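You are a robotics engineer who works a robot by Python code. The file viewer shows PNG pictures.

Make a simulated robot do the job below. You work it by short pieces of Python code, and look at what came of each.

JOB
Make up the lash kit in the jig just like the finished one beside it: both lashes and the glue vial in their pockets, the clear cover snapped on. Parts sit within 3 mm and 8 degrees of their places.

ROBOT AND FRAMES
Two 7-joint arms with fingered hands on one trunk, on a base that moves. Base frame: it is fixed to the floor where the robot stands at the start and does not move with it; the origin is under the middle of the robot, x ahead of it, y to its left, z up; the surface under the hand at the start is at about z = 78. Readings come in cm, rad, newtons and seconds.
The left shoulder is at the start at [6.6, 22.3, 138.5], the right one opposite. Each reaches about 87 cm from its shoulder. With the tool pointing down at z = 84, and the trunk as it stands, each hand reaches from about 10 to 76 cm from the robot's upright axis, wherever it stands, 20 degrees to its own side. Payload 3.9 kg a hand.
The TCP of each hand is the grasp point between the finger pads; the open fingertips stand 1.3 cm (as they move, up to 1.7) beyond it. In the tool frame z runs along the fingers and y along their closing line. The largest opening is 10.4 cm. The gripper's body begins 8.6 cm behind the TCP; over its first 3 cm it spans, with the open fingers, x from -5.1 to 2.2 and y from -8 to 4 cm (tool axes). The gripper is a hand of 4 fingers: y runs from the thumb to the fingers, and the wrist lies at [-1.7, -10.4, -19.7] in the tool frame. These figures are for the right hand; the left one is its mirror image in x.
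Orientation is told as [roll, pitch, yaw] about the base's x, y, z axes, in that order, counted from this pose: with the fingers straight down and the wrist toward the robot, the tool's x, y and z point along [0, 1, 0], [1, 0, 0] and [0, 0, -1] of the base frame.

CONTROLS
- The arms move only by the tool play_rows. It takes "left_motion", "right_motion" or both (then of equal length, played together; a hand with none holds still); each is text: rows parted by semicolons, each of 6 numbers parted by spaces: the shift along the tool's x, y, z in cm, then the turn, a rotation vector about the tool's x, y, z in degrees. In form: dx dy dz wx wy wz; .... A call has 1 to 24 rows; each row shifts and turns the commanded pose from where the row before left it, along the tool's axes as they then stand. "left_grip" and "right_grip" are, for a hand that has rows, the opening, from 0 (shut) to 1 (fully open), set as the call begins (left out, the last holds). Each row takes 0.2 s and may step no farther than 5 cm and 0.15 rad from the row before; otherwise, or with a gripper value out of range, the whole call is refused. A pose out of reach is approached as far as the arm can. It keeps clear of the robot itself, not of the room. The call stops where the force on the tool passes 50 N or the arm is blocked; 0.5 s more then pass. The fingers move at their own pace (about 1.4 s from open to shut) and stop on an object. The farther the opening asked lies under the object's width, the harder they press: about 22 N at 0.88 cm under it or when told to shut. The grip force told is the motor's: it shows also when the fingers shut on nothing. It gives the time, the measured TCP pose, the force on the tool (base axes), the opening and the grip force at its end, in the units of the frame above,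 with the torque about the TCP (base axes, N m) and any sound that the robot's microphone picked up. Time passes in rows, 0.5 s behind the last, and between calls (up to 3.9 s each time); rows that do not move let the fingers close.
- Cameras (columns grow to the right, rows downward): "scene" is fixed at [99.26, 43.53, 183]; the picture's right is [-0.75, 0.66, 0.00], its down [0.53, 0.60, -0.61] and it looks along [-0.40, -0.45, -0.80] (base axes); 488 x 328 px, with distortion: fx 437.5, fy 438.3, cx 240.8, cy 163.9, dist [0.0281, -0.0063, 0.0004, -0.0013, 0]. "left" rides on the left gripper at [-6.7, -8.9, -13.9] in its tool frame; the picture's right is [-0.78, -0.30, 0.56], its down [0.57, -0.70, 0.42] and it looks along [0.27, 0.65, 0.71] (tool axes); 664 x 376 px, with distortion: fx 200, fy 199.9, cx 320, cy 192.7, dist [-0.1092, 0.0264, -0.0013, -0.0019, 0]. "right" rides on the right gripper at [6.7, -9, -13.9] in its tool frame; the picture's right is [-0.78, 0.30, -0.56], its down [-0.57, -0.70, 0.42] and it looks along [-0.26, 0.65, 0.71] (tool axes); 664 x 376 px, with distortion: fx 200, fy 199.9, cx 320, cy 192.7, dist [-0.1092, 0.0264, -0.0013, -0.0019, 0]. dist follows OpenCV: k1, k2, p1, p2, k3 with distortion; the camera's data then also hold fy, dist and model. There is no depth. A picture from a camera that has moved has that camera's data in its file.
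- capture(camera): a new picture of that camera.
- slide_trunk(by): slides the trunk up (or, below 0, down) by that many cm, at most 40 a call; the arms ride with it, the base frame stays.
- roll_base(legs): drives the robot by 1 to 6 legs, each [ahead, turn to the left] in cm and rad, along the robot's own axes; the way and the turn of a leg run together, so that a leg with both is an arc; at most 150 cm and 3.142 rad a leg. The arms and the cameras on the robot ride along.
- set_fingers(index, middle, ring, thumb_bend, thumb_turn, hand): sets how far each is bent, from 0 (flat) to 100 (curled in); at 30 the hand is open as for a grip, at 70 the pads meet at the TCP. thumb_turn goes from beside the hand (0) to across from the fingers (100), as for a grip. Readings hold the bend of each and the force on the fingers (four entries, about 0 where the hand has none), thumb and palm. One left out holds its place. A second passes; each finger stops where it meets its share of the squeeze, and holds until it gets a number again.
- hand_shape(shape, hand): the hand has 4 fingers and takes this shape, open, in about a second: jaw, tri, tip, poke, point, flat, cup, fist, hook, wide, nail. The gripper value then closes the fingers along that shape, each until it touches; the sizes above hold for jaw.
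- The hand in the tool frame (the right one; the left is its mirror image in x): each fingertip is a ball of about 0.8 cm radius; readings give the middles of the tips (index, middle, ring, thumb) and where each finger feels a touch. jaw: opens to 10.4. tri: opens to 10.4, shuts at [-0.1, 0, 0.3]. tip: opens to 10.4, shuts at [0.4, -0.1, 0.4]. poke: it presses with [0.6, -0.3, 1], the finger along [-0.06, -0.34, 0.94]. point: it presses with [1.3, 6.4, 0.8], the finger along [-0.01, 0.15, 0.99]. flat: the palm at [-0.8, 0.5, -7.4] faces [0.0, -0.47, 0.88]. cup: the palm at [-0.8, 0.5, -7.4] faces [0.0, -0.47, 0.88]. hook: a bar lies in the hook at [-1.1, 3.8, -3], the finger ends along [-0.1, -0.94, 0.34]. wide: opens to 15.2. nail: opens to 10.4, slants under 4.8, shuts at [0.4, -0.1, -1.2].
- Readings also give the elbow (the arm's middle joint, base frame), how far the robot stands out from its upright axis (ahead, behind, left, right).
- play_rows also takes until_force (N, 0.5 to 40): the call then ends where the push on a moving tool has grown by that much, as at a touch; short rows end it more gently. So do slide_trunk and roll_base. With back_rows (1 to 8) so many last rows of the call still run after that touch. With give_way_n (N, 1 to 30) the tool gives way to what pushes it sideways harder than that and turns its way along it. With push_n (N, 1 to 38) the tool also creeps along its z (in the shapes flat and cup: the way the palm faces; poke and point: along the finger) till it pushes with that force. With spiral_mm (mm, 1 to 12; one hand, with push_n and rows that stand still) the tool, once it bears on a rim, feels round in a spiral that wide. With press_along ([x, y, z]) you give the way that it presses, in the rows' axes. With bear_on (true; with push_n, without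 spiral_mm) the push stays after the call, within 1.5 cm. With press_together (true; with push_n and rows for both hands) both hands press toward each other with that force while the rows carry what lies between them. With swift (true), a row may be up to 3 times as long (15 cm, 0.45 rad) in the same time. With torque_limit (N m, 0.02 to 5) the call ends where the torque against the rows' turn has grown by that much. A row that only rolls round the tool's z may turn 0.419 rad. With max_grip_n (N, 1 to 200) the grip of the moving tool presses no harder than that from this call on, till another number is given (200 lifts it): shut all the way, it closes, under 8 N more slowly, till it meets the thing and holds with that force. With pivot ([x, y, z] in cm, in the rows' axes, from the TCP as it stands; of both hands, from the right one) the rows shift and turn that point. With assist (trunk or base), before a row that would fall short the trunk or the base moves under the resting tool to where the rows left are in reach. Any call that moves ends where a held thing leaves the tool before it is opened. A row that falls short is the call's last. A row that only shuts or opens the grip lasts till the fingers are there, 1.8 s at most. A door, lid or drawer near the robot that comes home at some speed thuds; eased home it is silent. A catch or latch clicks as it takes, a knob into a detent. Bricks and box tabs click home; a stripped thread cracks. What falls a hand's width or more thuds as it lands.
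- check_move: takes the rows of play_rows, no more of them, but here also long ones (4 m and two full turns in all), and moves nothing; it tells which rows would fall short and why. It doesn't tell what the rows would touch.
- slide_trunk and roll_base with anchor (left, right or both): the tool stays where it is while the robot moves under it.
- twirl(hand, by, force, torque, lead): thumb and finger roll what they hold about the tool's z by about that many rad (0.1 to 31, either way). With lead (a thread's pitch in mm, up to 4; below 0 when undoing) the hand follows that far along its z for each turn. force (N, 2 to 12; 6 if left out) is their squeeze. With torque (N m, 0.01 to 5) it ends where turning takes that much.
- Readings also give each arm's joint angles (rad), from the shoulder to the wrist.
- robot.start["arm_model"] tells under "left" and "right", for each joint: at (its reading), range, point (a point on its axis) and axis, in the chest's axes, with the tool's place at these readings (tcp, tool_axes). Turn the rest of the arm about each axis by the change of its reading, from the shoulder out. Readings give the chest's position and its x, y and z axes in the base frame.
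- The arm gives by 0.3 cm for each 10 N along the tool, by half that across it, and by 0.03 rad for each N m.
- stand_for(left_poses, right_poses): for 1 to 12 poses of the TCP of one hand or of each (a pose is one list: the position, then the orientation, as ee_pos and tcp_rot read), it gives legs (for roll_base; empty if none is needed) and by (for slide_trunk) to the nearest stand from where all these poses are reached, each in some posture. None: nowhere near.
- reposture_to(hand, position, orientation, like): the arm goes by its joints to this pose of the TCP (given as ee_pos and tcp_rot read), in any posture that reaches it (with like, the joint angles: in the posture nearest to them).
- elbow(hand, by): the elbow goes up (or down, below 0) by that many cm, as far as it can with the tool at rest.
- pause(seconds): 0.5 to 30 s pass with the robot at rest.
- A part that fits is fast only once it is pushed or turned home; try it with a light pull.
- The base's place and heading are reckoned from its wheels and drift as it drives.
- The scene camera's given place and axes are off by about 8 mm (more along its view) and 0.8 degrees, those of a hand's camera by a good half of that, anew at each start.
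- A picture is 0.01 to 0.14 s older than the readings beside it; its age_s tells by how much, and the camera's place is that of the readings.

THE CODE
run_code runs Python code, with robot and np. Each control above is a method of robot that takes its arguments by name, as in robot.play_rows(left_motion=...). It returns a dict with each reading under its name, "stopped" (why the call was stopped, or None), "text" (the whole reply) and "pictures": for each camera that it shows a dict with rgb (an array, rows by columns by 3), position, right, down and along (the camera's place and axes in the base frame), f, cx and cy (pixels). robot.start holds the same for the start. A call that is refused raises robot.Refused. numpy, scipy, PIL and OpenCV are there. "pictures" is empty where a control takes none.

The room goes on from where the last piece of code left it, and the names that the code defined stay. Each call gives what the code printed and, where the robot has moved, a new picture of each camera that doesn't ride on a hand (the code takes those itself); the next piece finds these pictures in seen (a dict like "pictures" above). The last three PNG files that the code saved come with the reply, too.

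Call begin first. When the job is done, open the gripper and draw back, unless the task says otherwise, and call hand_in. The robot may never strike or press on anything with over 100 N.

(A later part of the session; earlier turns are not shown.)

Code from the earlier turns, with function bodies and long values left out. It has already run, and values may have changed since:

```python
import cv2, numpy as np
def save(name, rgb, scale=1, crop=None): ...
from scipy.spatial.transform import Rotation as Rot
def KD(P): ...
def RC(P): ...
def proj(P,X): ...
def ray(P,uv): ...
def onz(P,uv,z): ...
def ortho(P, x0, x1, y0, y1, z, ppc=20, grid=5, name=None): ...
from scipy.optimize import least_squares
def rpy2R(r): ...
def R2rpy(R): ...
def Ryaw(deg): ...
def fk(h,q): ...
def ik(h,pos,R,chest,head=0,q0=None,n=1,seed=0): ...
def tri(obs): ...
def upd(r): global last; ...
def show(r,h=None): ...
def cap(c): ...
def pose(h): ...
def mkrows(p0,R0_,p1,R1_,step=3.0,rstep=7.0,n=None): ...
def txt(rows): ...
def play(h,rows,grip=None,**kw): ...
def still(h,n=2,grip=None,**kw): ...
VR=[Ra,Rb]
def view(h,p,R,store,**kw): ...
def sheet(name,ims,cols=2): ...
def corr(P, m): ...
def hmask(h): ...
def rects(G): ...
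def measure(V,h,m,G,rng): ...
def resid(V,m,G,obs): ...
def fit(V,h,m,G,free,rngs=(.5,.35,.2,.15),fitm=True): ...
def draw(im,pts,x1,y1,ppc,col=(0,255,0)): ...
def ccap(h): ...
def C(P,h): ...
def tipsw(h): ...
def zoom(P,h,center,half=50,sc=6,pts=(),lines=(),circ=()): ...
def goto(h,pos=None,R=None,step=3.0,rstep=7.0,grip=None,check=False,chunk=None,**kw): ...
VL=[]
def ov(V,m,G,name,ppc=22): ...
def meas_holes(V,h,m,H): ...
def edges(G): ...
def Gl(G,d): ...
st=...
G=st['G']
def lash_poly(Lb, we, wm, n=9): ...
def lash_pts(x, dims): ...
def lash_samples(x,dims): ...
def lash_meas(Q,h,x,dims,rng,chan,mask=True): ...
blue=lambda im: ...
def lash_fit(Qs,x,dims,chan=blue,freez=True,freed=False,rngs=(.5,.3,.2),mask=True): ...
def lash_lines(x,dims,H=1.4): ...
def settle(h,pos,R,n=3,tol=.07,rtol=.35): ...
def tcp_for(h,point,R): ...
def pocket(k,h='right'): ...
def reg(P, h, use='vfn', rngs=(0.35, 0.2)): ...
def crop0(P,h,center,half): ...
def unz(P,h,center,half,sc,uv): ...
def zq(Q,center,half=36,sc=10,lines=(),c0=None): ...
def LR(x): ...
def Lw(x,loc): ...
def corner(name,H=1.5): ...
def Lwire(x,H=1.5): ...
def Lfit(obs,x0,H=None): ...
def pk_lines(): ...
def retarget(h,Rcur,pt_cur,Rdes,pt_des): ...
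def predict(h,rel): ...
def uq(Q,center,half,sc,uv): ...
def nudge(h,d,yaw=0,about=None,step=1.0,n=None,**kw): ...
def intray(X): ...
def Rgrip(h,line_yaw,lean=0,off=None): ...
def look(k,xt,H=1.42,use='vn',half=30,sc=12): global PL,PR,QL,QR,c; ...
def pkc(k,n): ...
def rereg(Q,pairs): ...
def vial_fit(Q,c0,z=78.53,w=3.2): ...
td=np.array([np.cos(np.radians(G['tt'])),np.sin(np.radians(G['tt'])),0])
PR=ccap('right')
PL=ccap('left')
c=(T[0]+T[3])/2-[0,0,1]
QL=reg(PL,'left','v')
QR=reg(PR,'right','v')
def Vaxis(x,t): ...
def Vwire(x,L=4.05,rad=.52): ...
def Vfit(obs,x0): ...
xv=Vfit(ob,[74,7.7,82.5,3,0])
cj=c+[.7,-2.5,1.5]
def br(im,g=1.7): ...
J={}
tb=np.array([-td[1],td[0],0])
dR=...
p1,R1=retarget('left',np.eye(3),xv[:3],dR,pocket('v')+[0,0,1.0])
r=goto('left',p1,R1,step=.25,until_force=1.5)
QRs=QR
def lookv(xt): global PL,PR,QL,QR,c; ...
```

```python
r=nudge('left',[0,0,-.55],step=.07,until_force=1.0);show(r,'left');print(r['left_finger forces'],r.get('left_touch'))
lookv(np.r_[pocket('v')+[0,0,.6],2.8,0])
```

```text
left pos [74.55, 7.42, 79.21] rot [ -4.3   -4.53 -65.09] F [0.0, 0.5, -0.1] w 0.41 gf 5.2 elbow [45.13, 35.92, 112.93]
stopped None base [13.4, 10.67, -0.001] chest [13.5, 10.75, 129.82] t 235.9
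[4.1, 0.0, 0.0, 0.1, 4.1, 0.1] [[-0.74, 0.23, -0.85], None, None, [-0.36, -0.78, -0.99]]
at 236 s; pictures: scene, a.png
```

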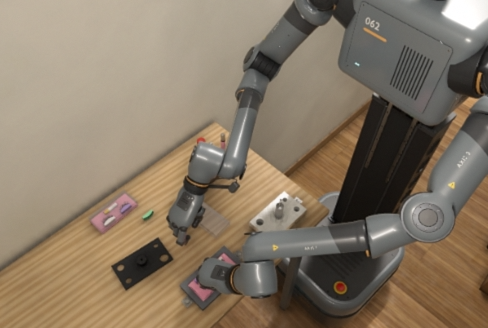

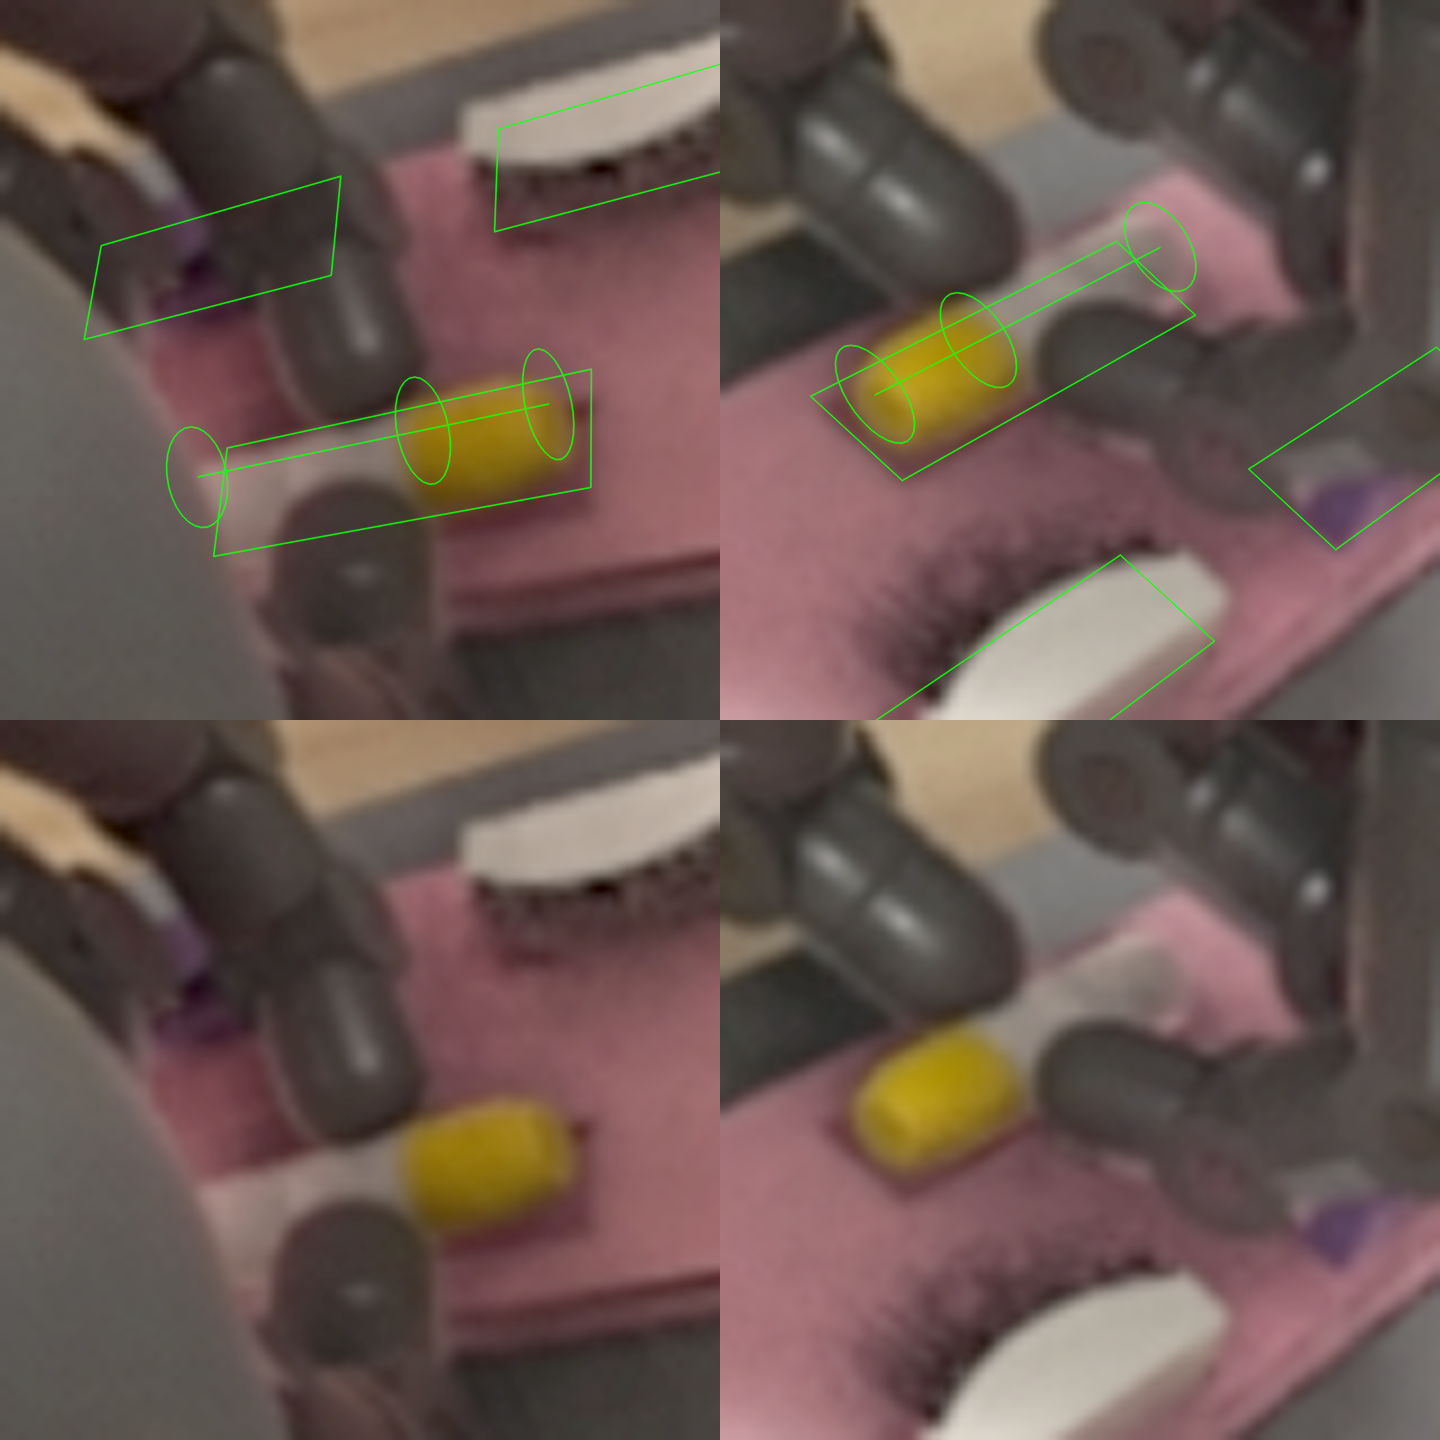

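```python
r=still('left',5,grip=.11);show(r,'left');print(r['left_finger forces'],r.get('left_touch'))
r=nudge('left',[0,.1,3.5],step=.6);show(r,'left')
r=nudge('left',[4,0,1],step=1.5)
lookv(np.r_[pocket('v')+[0,0,.15],2.8,0])
```

```text
left pos [74.52, 7.44, 79.22] rot [ -4.3   -4.53 -65.09] F [-0.6, 0.3, 1.3] w 1.0 gf 0.0 elbow [45.06, 35.95, 112.99]
stopped None base [13.4, 10.67, -0.001] chest [13.48, 10.76, 129.82] t 237.7
[1.2, 0.0, 0.0, 0.0, 0.0, 0.1] [[-0.42, 3.23, -1.21], None, None, None]
left pos [74.53, 7.55, 82.43] rot [ -4.18  -4.53 -65.09] F [0.7, -0.8, -0.7] w 1.11 gf 0.1 elbow [45.78, 38.5, 114.54]
stopped None base [13.4, 10.67, -0.001] chest [13.49, 10.78, 129.76] t 239.3
at 240 s; pictures: scene, a.png
```

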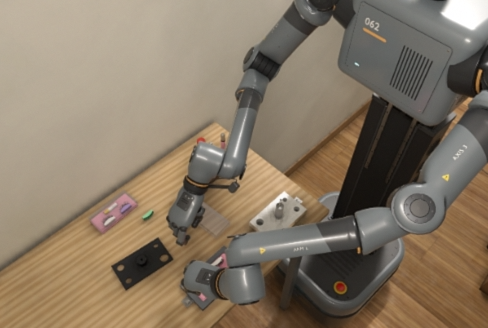

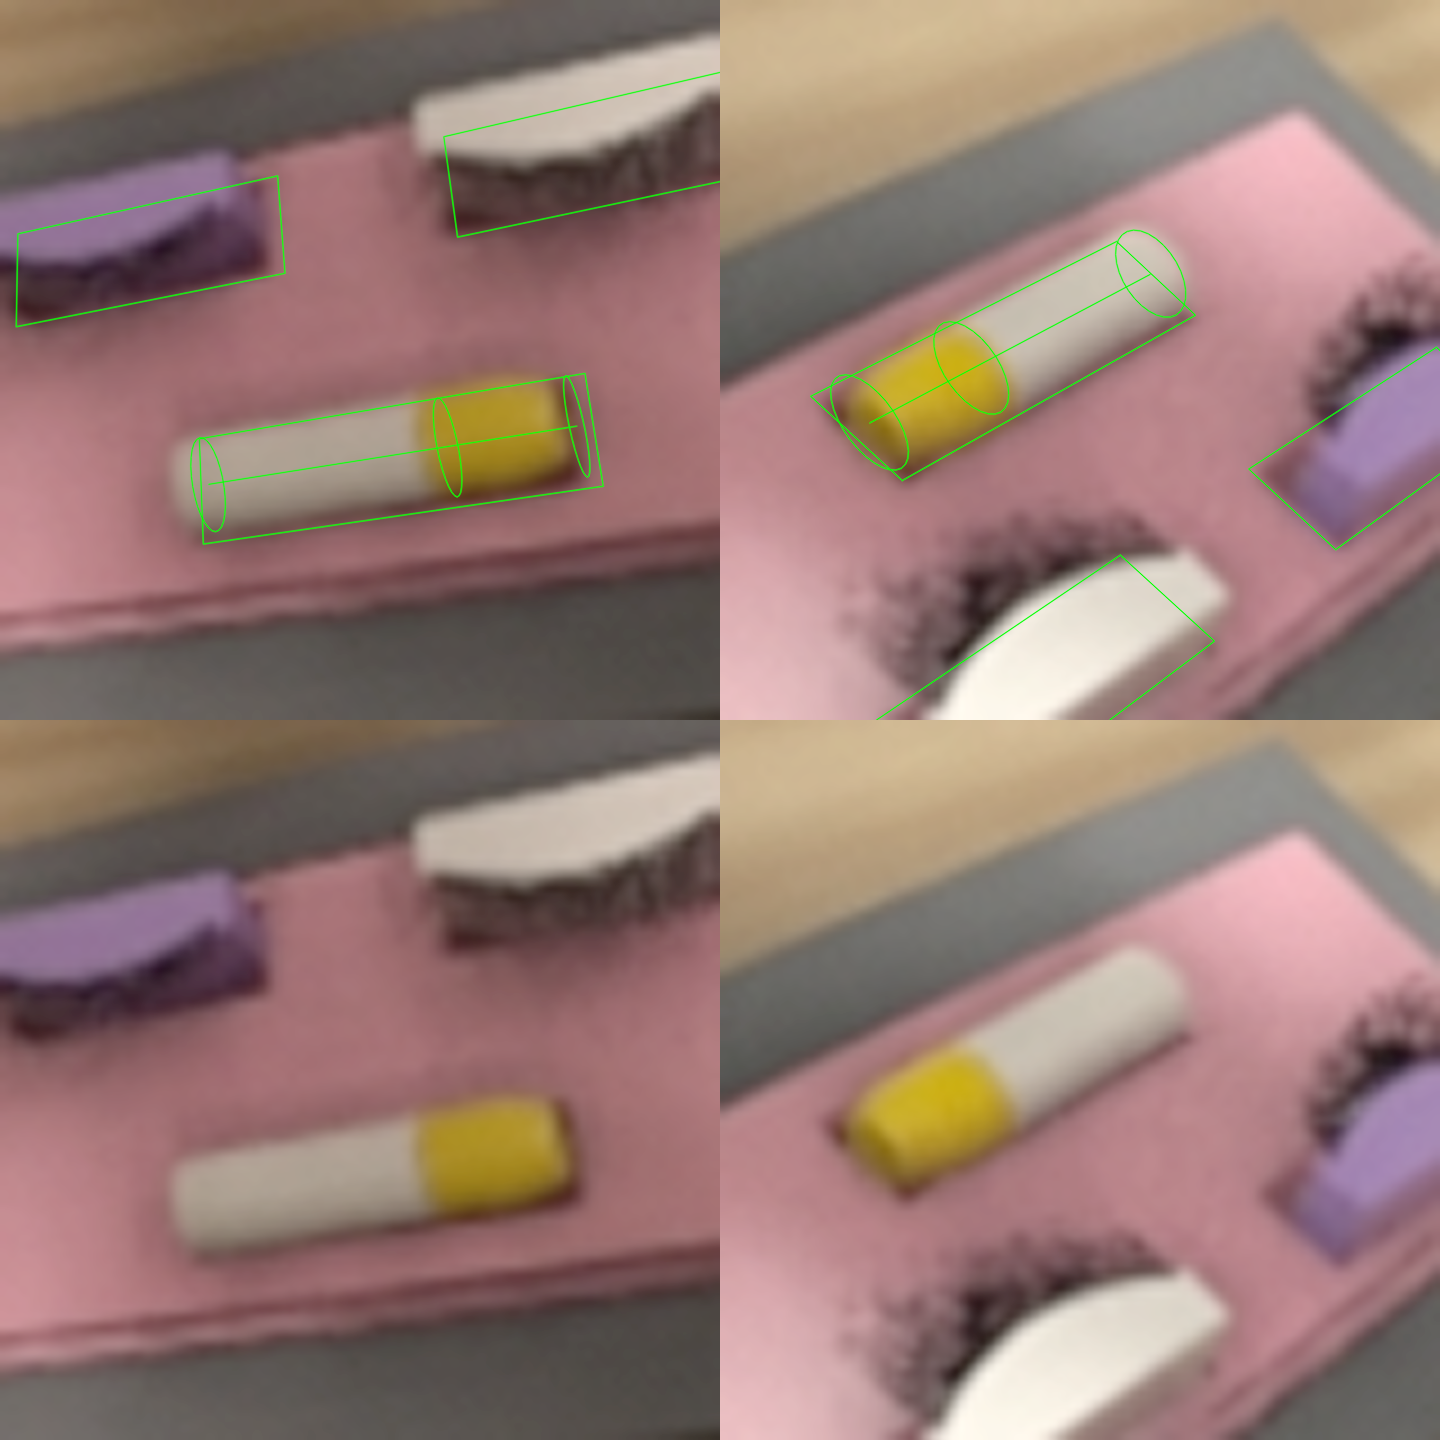

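```python
VC=[]
r=goto('right',[74,-12,86],5);P=ccap('right');VC.append((P,'right'))
r=goto('right',[80,-20,94],-20)
r=goto('left',[76,8,88],-40)
r=goto('left',[72,-1,84],-35,step=2);VC.append((ccap('left'),'left'))
r=goto('left',[71,-2,84],0,step=2);VC.append((ccap('left'),'left'))
r=goto('left',[72,-2,85],rpy2R(np.radians([0,-30,-45])),step=2);VC.append((ccap('left'),'left'));show(r)
cc=np.array([64.8,-8.3,79])
def enh(im):
    f=im.astype(float);g=cv2.GaussianBlur(f,(0,0),25);return np.clip(140+(f-g)*4+(g-g.mean())*.5,0,255).astype(np.uint8)
sheet('a.png',[zq(C(P,h),cc,half=90,sc=4) for P,h in VC],2);sheet('b.png',[enh(zq(C(P,h),cc,half=90,sc=4)) for P,h in VC],2)
```

```text
left pos [72.01, -2.15, 84.93] rot [  0.23 -29.91 -45.26] F [-0.2, -0.5, -0.6] w 1.11 gf 0.1 elbow [37.78, 36.97, 106.21]
right pos [80.1, -19.76, 93.92] rot [ -0.23   0.11 -19.77] F [-0.4, 1.1, -0.3] w 2.23 gf 0.0 elbow [36.31, -24.49, 108.44]
stopped None base [13.4, 10.67, -0.001] chest [13.53, 10.74, 129.58] t 250.0
at 250 s; pictures: scene, a.png, b.png
```

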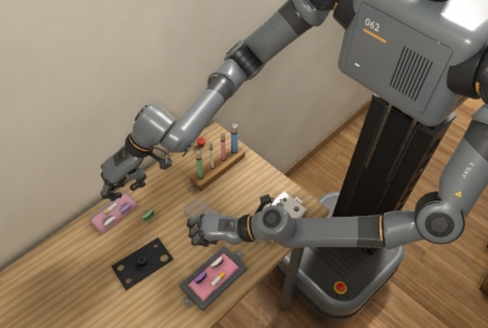

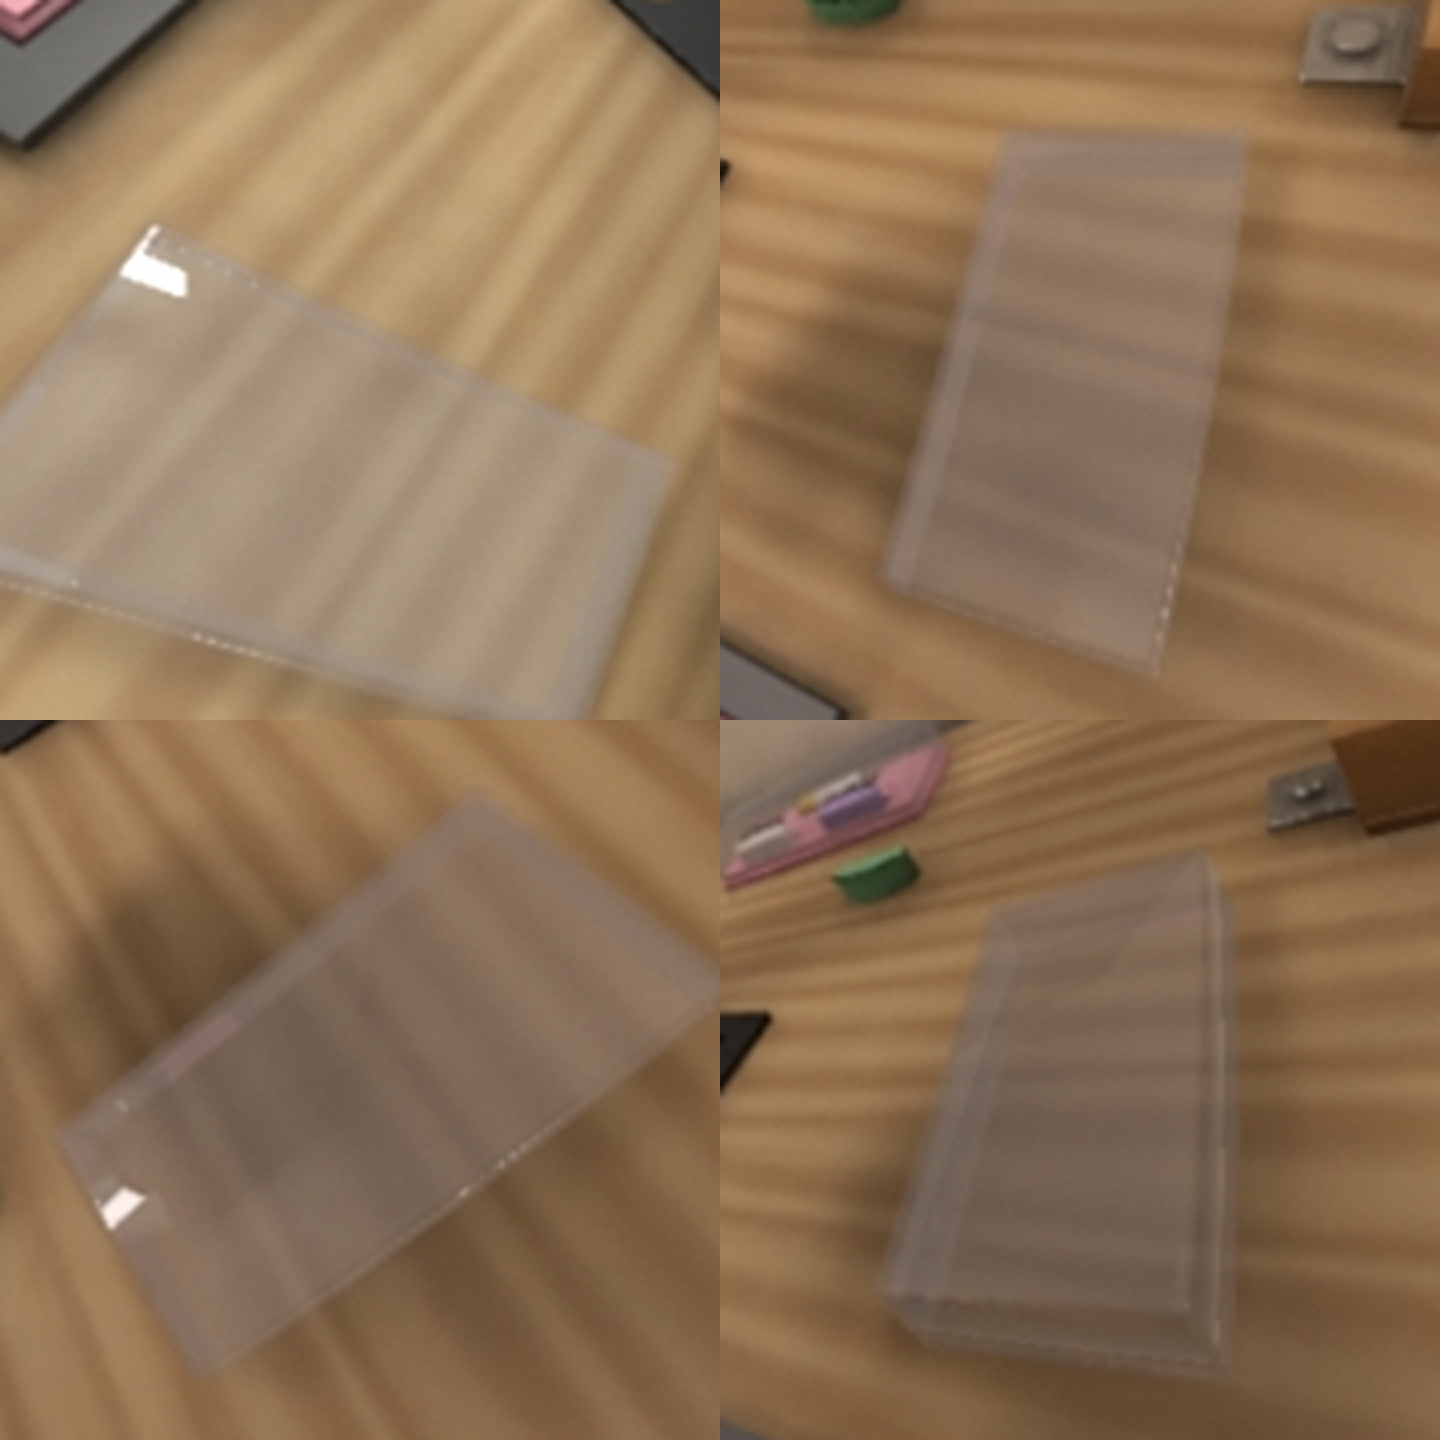

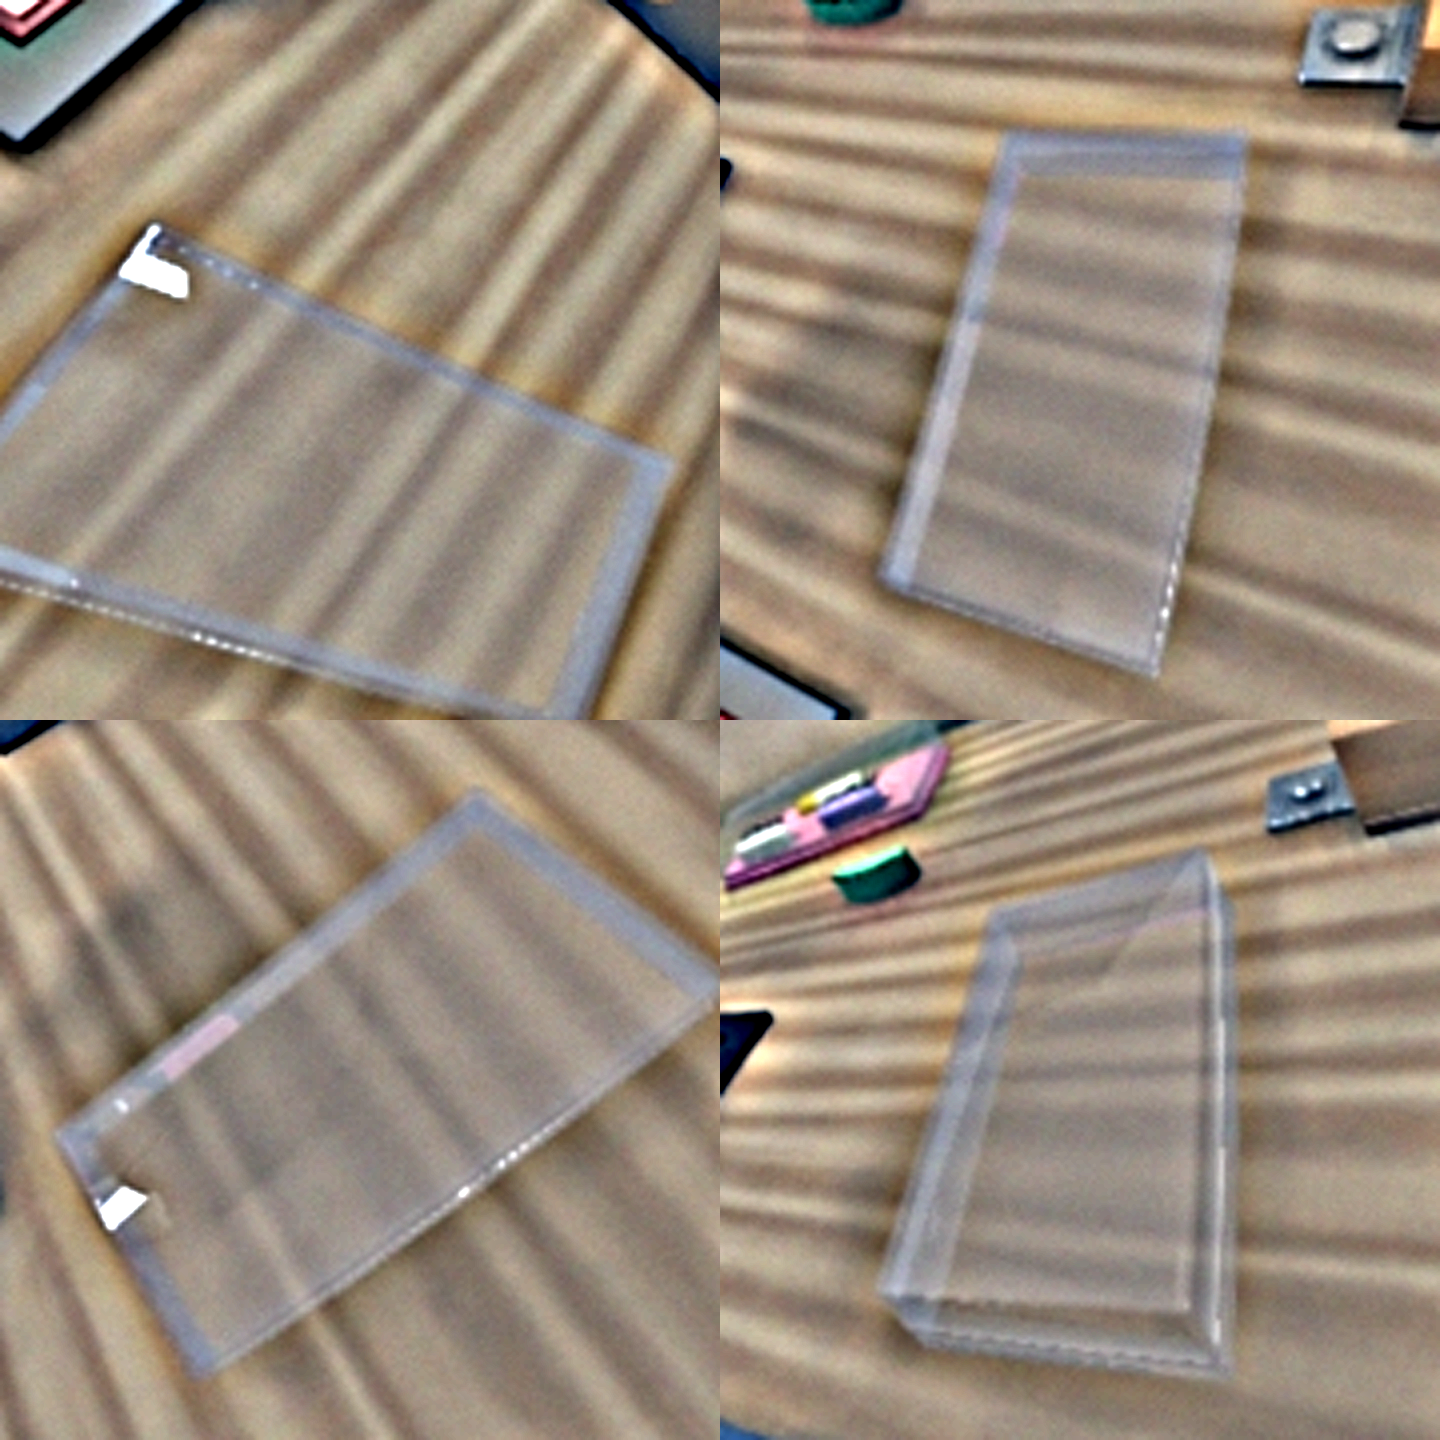

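```python
QC=[C(P,h) for P,h in VC]
def BR(x): return Rot.from_euler('ZXY',[x[3],x[4],x[5]],degrees=True).as_matrix()
def Bw(x,D,s): # x: centre of top face, yaw of long axis, tilts ; s=(+-1 long, +-1 short, 0 top/1 bottom)
    s=np.array(s,float);return np.array(x[:3])+(s*np.array([D[0]/2,D[1]/2,-D[2]]))@BR(x).T
def Bwire(x,D):
    q=[(1,1),(1,-1),(-1,-1),(-1,1),(1,1)]
    return [Bw(x,D,[a+(k,) for a in q]) for k in(0,1)]+[Bw(x,D,[a+(0,),a+(1,)]) for a in q[:4]]
# long axis yaw ~96: +long = Y+, +short = X-
cl=[(0,(1,-1,0),(155,224)),(0,(-1,-1,0),(675,461)),(1,(-1,-1,0),(284,132)),(1,(-1,1,0),(529,132)),(1,(1,-1,0),(159,578)),(1,(1,1,0),(438,678)),(2,(-1,-1,0),(476,67)),(2,(1,-1,0),(54,412)),(2,(1,1,0),(202,660)),
(3,(-1,-1,0),(275,193)),(3,(-1,1,0),(485,128)),(3,(1,-1,0),(160,568)),(3,(1,1,0),(470,590)),(3,(1,-1,1),(200,622)),(3,(1,1,1),(512,655)),(3,(-1,1,1),(517,190))]
def f(v):
    x=np.r_[v[:4],0,0];D=v[4:7];sh=v[7:].reshape(4,3)
    return np.r_[np.concatenate([proj(QC[i],Bw(x,D,s)+sh[i])-uq(QC[i],cc,90,4,uv) for i,s,uv in cl])/.7,sh.ravel()/.12,(v[2]-v[6]-78)/.05]
r=least_squares(f,np.r_[64.8,-8.3,79.7,96,12.5,6,1.7,np.zeros(12)],loss='soft_l1');v=r.x;print(v[:7],v[7:].reshape(4,3),np.abs(r.fun).mean())
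xc=np.r_[v[:4],0,0];DC=v[4:7]
sheet('a.png',[zq(Q,cc,half=90,sc=4,lines=Bwire(xc,DC)) for Q in QC],2)
# tray outline in tray frame
def trayview(Q,z,ppc=55,A=7.2,B=3.9):
    a=A-(np.arange(int(2*A*ppc))+.5)/ppc;b=B-(np.arange(int(2*B*ppc))+.5)/ppc;AA,BB=np.meshgrid(a,b,indexing='ij')
    X=np.array([G['tx'],G['ty'],z])+AA[...,None]*td+BB[...,None]*tb;uv=proj(Q,X).astype(np.float32);im=cv2.remap(Q['rgb'],uv[...,0],uv[...,1],cv2.INTER_CUBIC)
    for t in np.arange(-7,7.1,.5):
        r_=int((A-t)*ppc);cv2.line(im,(im.shape[1]//2-6,r_),(im.shape[1]//2+6,r_),(0,255,0),1)
        if t%1==0: cv2.putText(im,'%g'%t,(im.shape[1]//2+8,r_+4),0,.4,(0,90,0))
    for t in np.arange(-3.5,3.6,.5):
        c_=int((B-t)*ppc);cv2.line(im,(c_,60+30),(c_,60+42),(0,255,0),1)
        if t%1==0: cv2.putText(im,'%g'%t,(c_-6,118),0,.4,(0,90,0))
    return im
QT=[reg(VR[3],'right'),reg(VR[7],'right'),reg(VL[1],'left'),reg(VL[3],'left')]
sheet('b.png',[trayview(Q,G['tz'],48) for Q in QT],4)
```

```text
[64.78 -8.25 80.02 97.71 12.25  5.7   2.01] [[-0.12  0.03  0.08]
 [-0.01  0.2   0.  ]
 [ 0.06 -0.04 -0.05]
 [ 0.04 -0.16  0.02]] 0.5335195665157899
reg right [ 0.11 -0.02 -0.01] 24 0.36
reg right [-0.11 -0.02 -0.01] 24 0.3
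reg left [-0.02  0.01 -0.  ] 24 0.19
reg left [-0.02 -0.03  0.  ] 24 0.19
at 250 s; pictures: a.png, b.png
```

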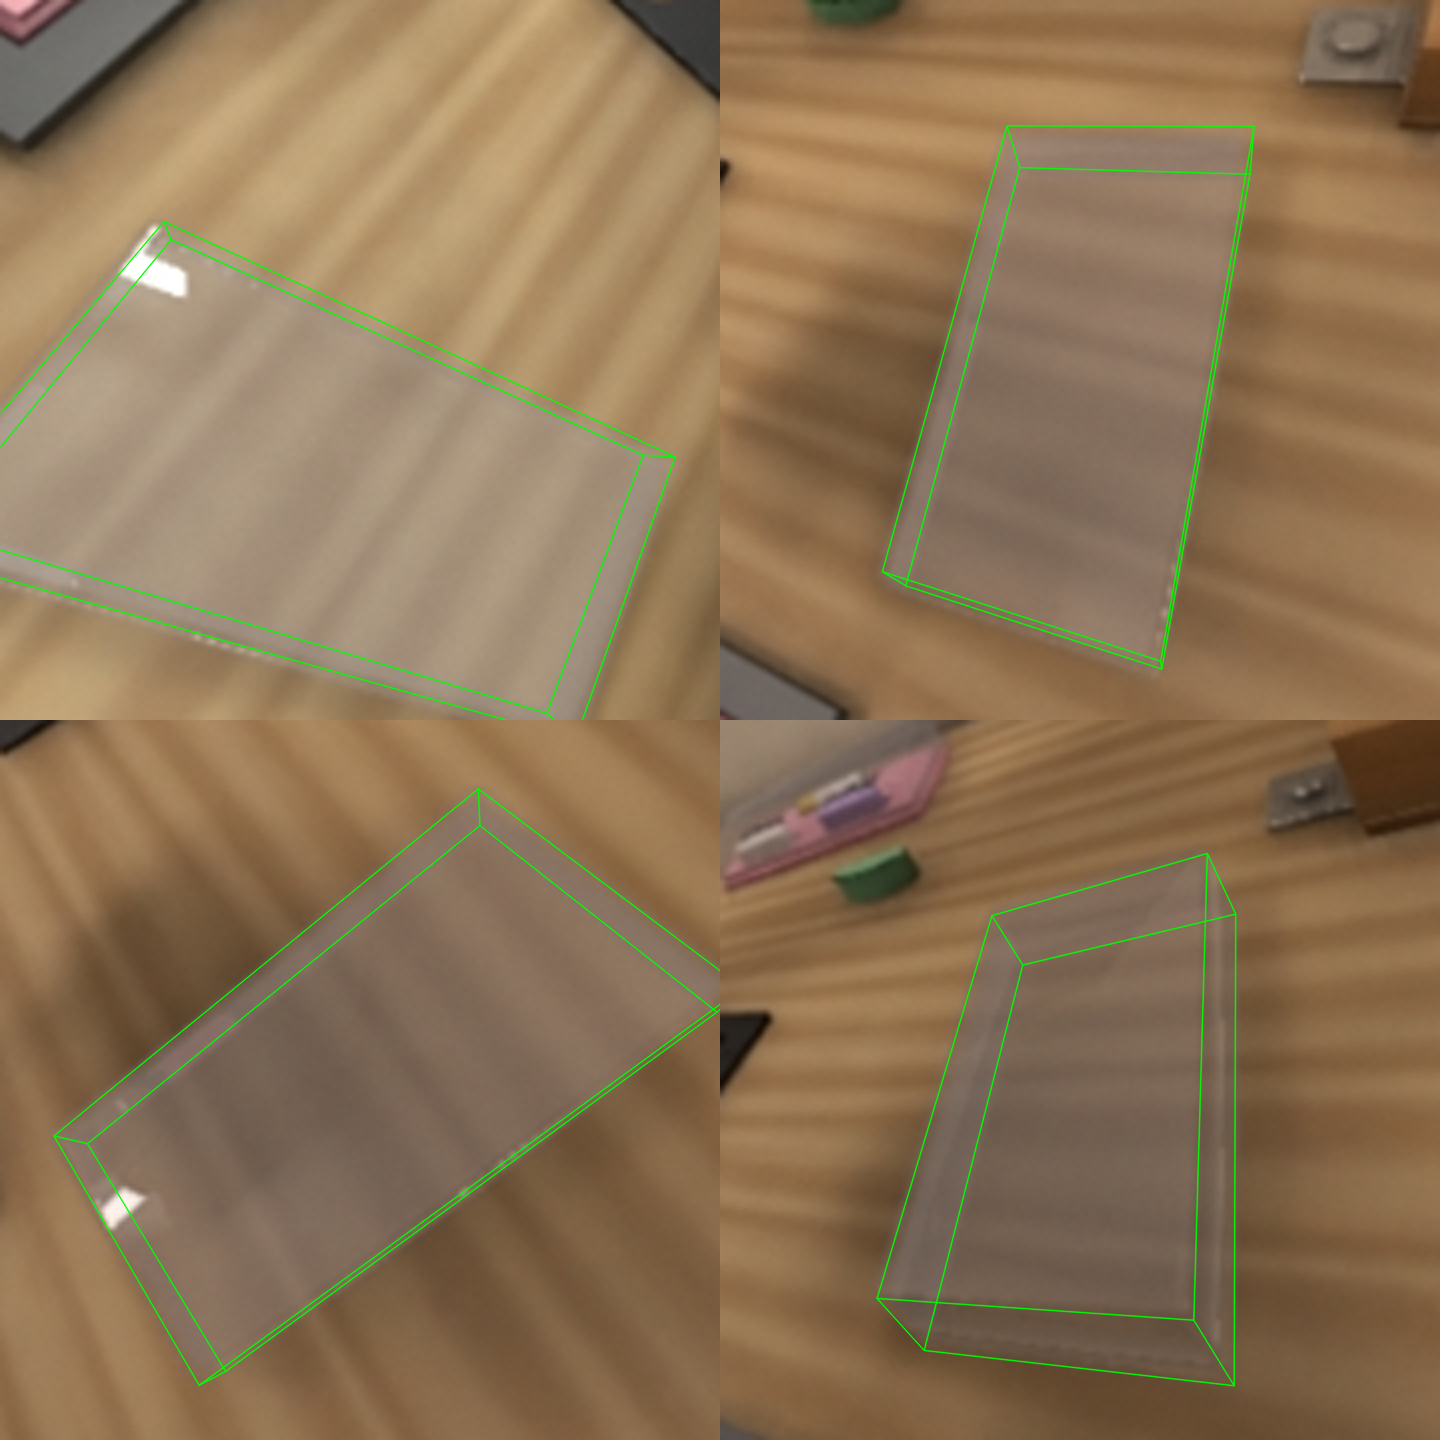

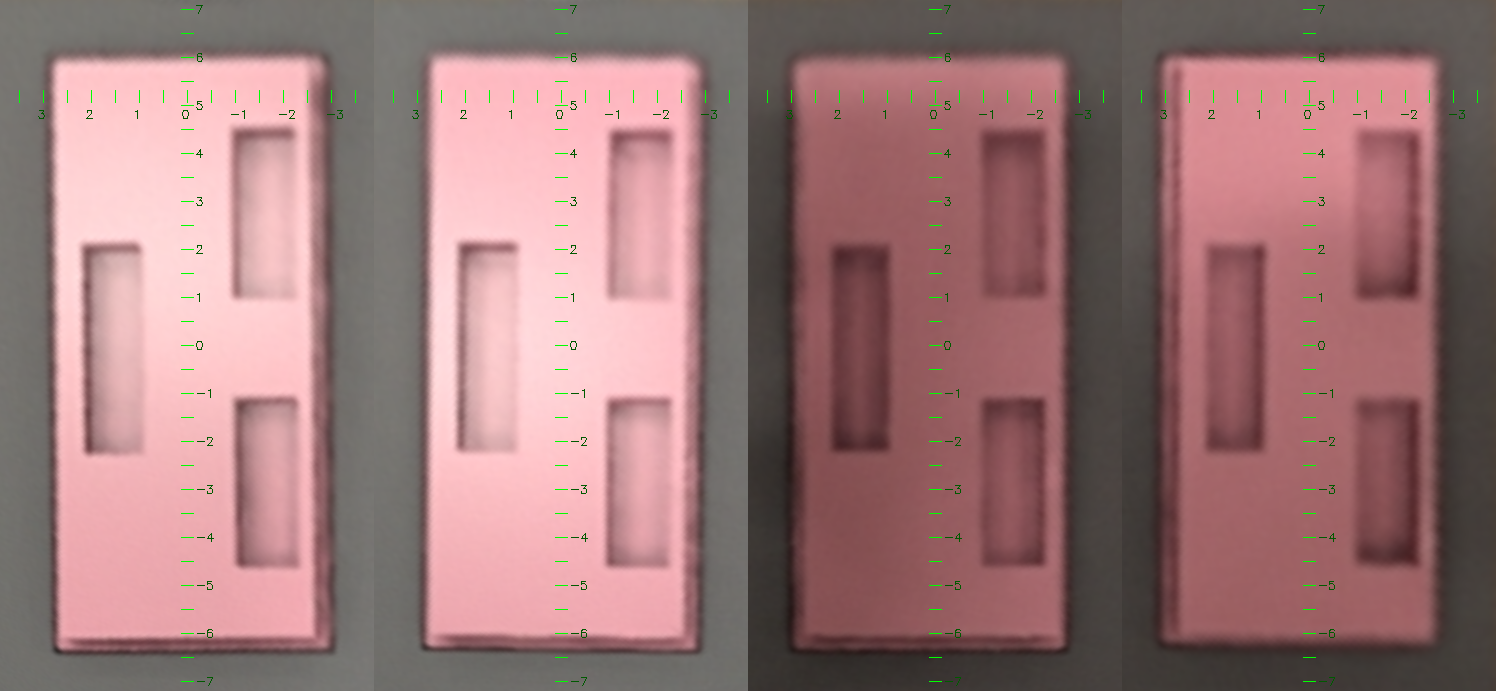

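```python
goto('left',[67,-4,92],0)
r=upd(robot.hand_shape(shape='tri',hand='left'));print(r['left_width'],r['left_fingertips'])
for g in(.55,.78):
    r=still('left',6,grip=g,max_grip_n=8);print(g,r['left_width'],r['left_fingertips'])
r=upd(robot.slide_trunk(by=-3,anchor='both'));show(r)
```

```text
9.06 [[-1.16, 5.85, 0.27], [1.18, 5.19, 0.41], [2.98, -0.66, -5.33], [0.01, -5.77, 0.23]]
0.55 5.76 [[-1.01, 3.58, 0.39], [1.07, 3.69, 0.38], [2.98, -0.66, -5.33], [0.02, -3.68, 0.29]]
0.78 8.19 [[-1.1, 4.77, 0.44], [1.08, 4.75, 0.4], [2.98, -0.66, -5.33], [0.0, -4.94, 0.28]]
left pos [67.02, -4.06, 92.05] rot [-0.06 -0.17 -0.17] F [-0.9, 0.0, -0.4] w 8.19 gf 0.1 elbow [45.08, 30.52, 109.53]
right pos [80.12, -19.77, 93.92] rot [ -0.23   0.   -19.77] F [0.1, 0.9, -0.3] w 2.23 gf 0.1 elbow [36.28, -25.58, 105.98]
stopped None base [13.4, 10.67, -0.001] chest [13.51, 10.79, 126.61] t 259.1
at 259 s; pictures: scene
```

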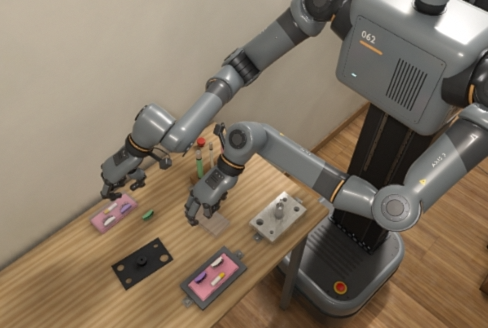

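```python
Rg=Ryaw(7.5);pg=np.array([64.8,-8.15,79.7])
r=goto('left',pg+[0,0,7],Rg,step=2);show(r,'left')
r=goto('left',pg+[0,0,2.6],Rg,step=.6,until_force=3);show(r,'left')
P1=ccap('left')
r=goto('left',pg,Rg,step=.3,until_force=2.5);show(r,'left');print(r['left_finger forces'])
P=ccap('left');T=tipsw('left');print(T)
im=zoom(P,'left',cc,half=100,sc=4,lines=Bwire(xc,DC),circ=[(T[i],.8) for i in(0,1,3)])
sheet('a.png',[im,enh(zoom(P,'left',cc,half=100,sc=4))],2);save('b.png',P['rgb'],2)
```

```text
left pos [65.83, -5.99, 89.43] rot [-0.06  0.06  3.84] F [-0.2, -0.1, 0.3] w 8.19 gf 0.1 elbow [43.61, 27.92, 108.68]
stopped None base [13.4, 10.67, -0.001] chest [13.51, 10.84, 126.62] t 260.1
left pos [64.64, -8.16, 82.37] rot [-0.11 -0.17  7.45] F [0.0, -0.3, -0.1] w 8.19 gf 0.0 elbow [44.03, 24.85, 110.28]
stopped None base [13.4, 10.67, -0.001] chest [13.53, 10.66, 126.68] t 263.5
left pos [64.84, -8.18, 79.54] rot [-0.17  0.57  7.45] F [-1.0, -0.4, -0.3] w 8.19 gf 0.0 elbow [45.27, 23.33, 112.17]
stopped None base [13.4, 10.67, -0.001] chest [13.5, 10.82, 126.54] t 265.7
[0.1, 0.0, 0.0, 0.1, 0.0, 0.0]
[[69.71 -8.65 79.06]
 [69.41 -6.5  79.09]
 [63.85 -5.29 84.87]
 [59.94 -8.82 79.31]]
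at 266 s; pictures: scene, a.png, b.png
```

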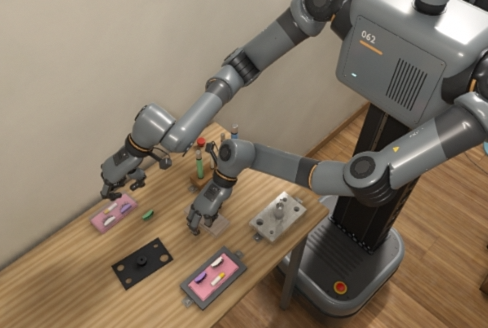

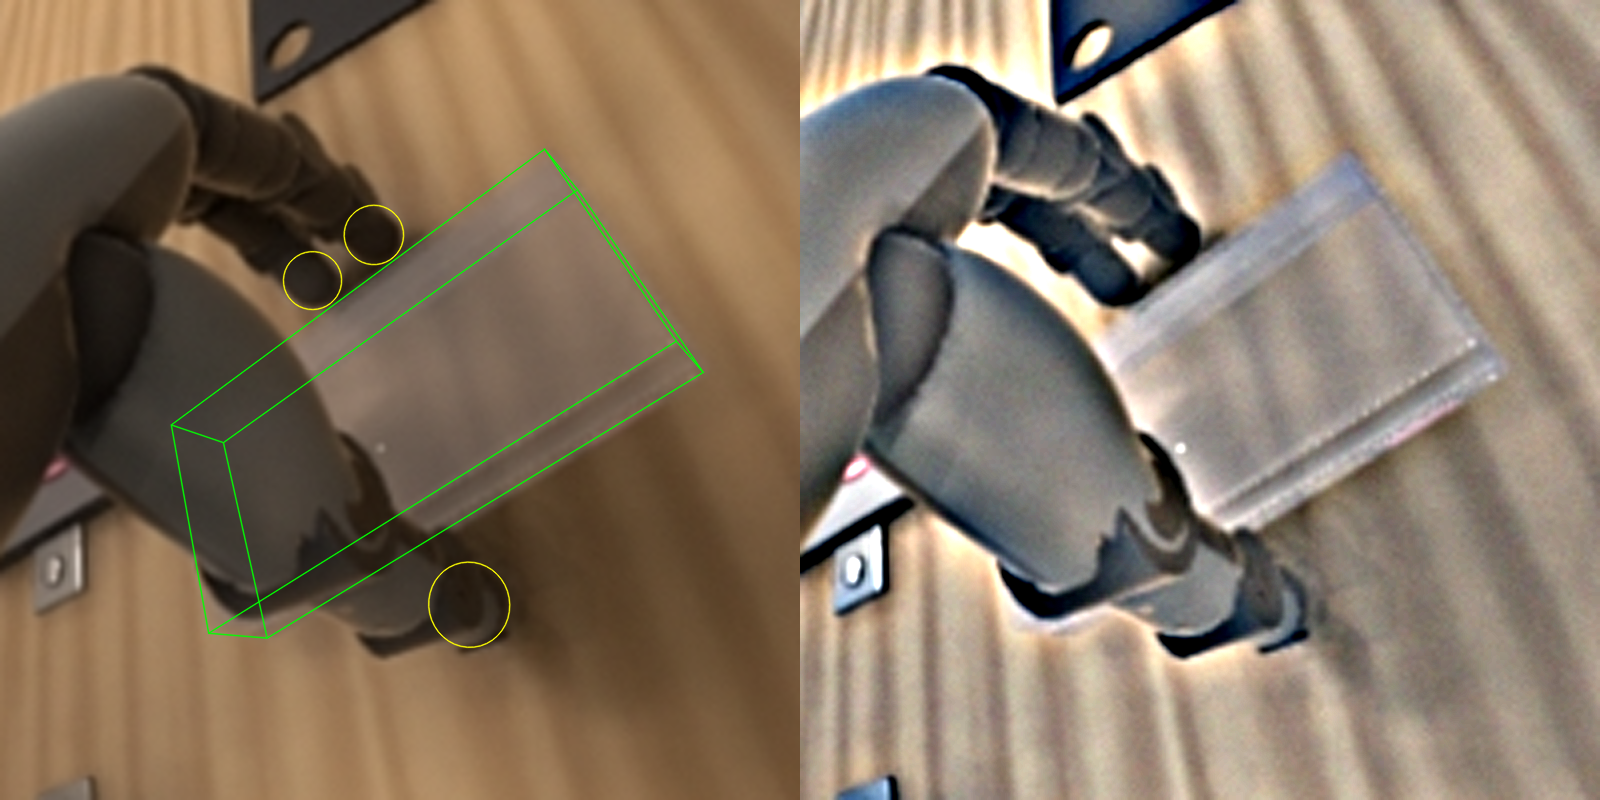

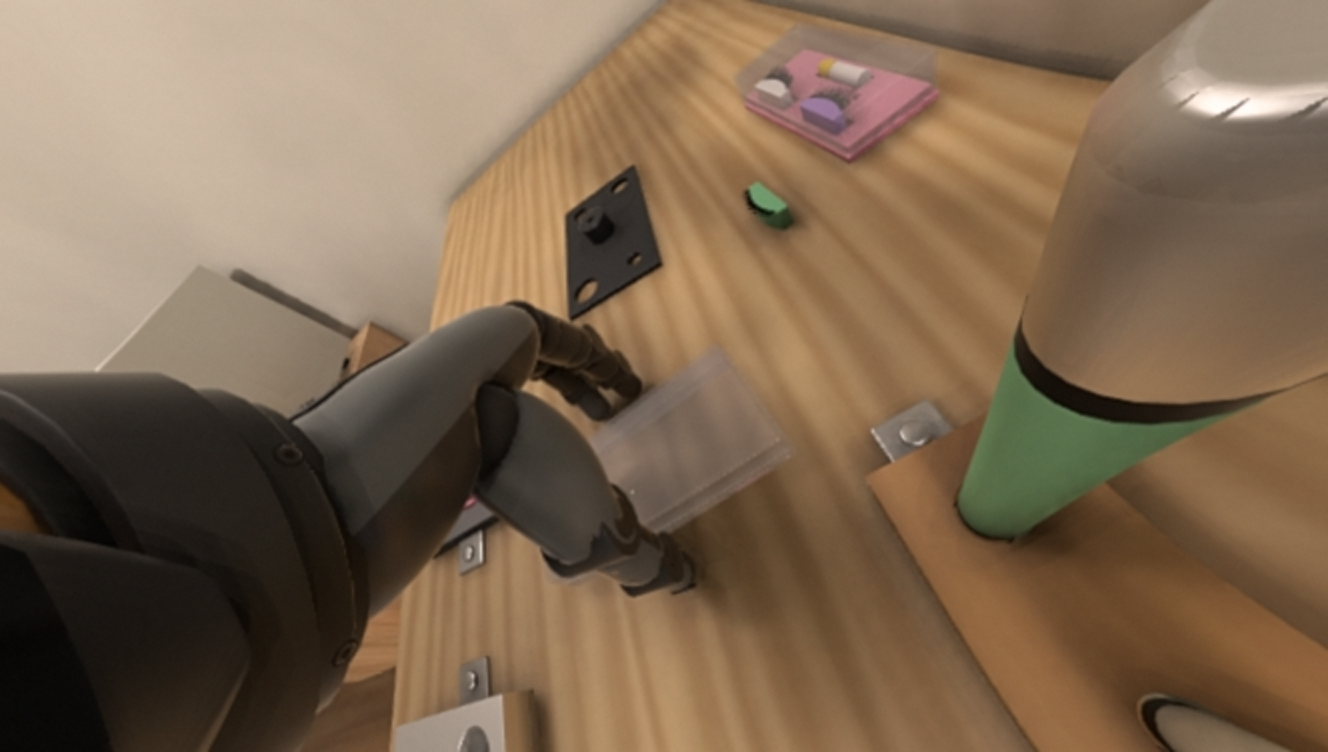

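```python
nudge('left',[0,0,.15],n=1)
r=still('left',12,grip=0.3,max_grip_n=7);show(r,'left');print(r['left_finger forces'],r.get('left_touch'),r['left_fingertips'])
P0=ccap('left')
r=nudge('left',[0,0,3],step=.5);r=nudge('left',[1,3,3],step=1);show(r,'left');print(r['left_finger forces'],r.get('left_touch'))
P=ccap('left')
sheet('a.png',[zoom(P0,'left',cc,half=100,sc=4,lines=Bwire(xc,DC)),zoom(P,'left',cc+[1,3,6],half=100,sc=4)],2)
```

```text
left pos [64.79, -8.06, 79.73] rot [-0.17  0.57  7.45] F [-0.4, 0.3, -0.6] w 5.28 gf 7.3 elbow [45.17, 23.21, 112.36]
stopped None base [13.4, 10.67, -0.001] chest [13.5, 10.82, 126.54] t 269.5
[3.0, 4.0, 0.0, 0.0, 6.9, 0.0] [[-0.96, 2.71, 0.43], [1.13, 2.69, 0.37], None, [0.12, -3.04, 0.34]] [[-1.07, 3.21, 0.48], [1.12, 3.33, 0.44], [3.0, -0.57, -6.3], [0.06, -3.88, 0.37]]
left pos [65.83, -5.1, 85.62] rot [-0.23  0.57  7.33] F [0.8, 0.5, 1.1] w 5.28 gf 7.4 elbow [47.77, 28.49, 115.11]
stopped None base [13.4, 10.67, -0.001] chest [13.5, 10.84, 126.55] t 272.5
[3.0, 3.8, 0.0, 0.0, 7.0, 0.1] [[-1.01, 2.68, 0.37], [1.1, 2.65, 0.46], None, [0.05, -3.14, 0.3]]
at 273 s; pictures: scene, a.png
```

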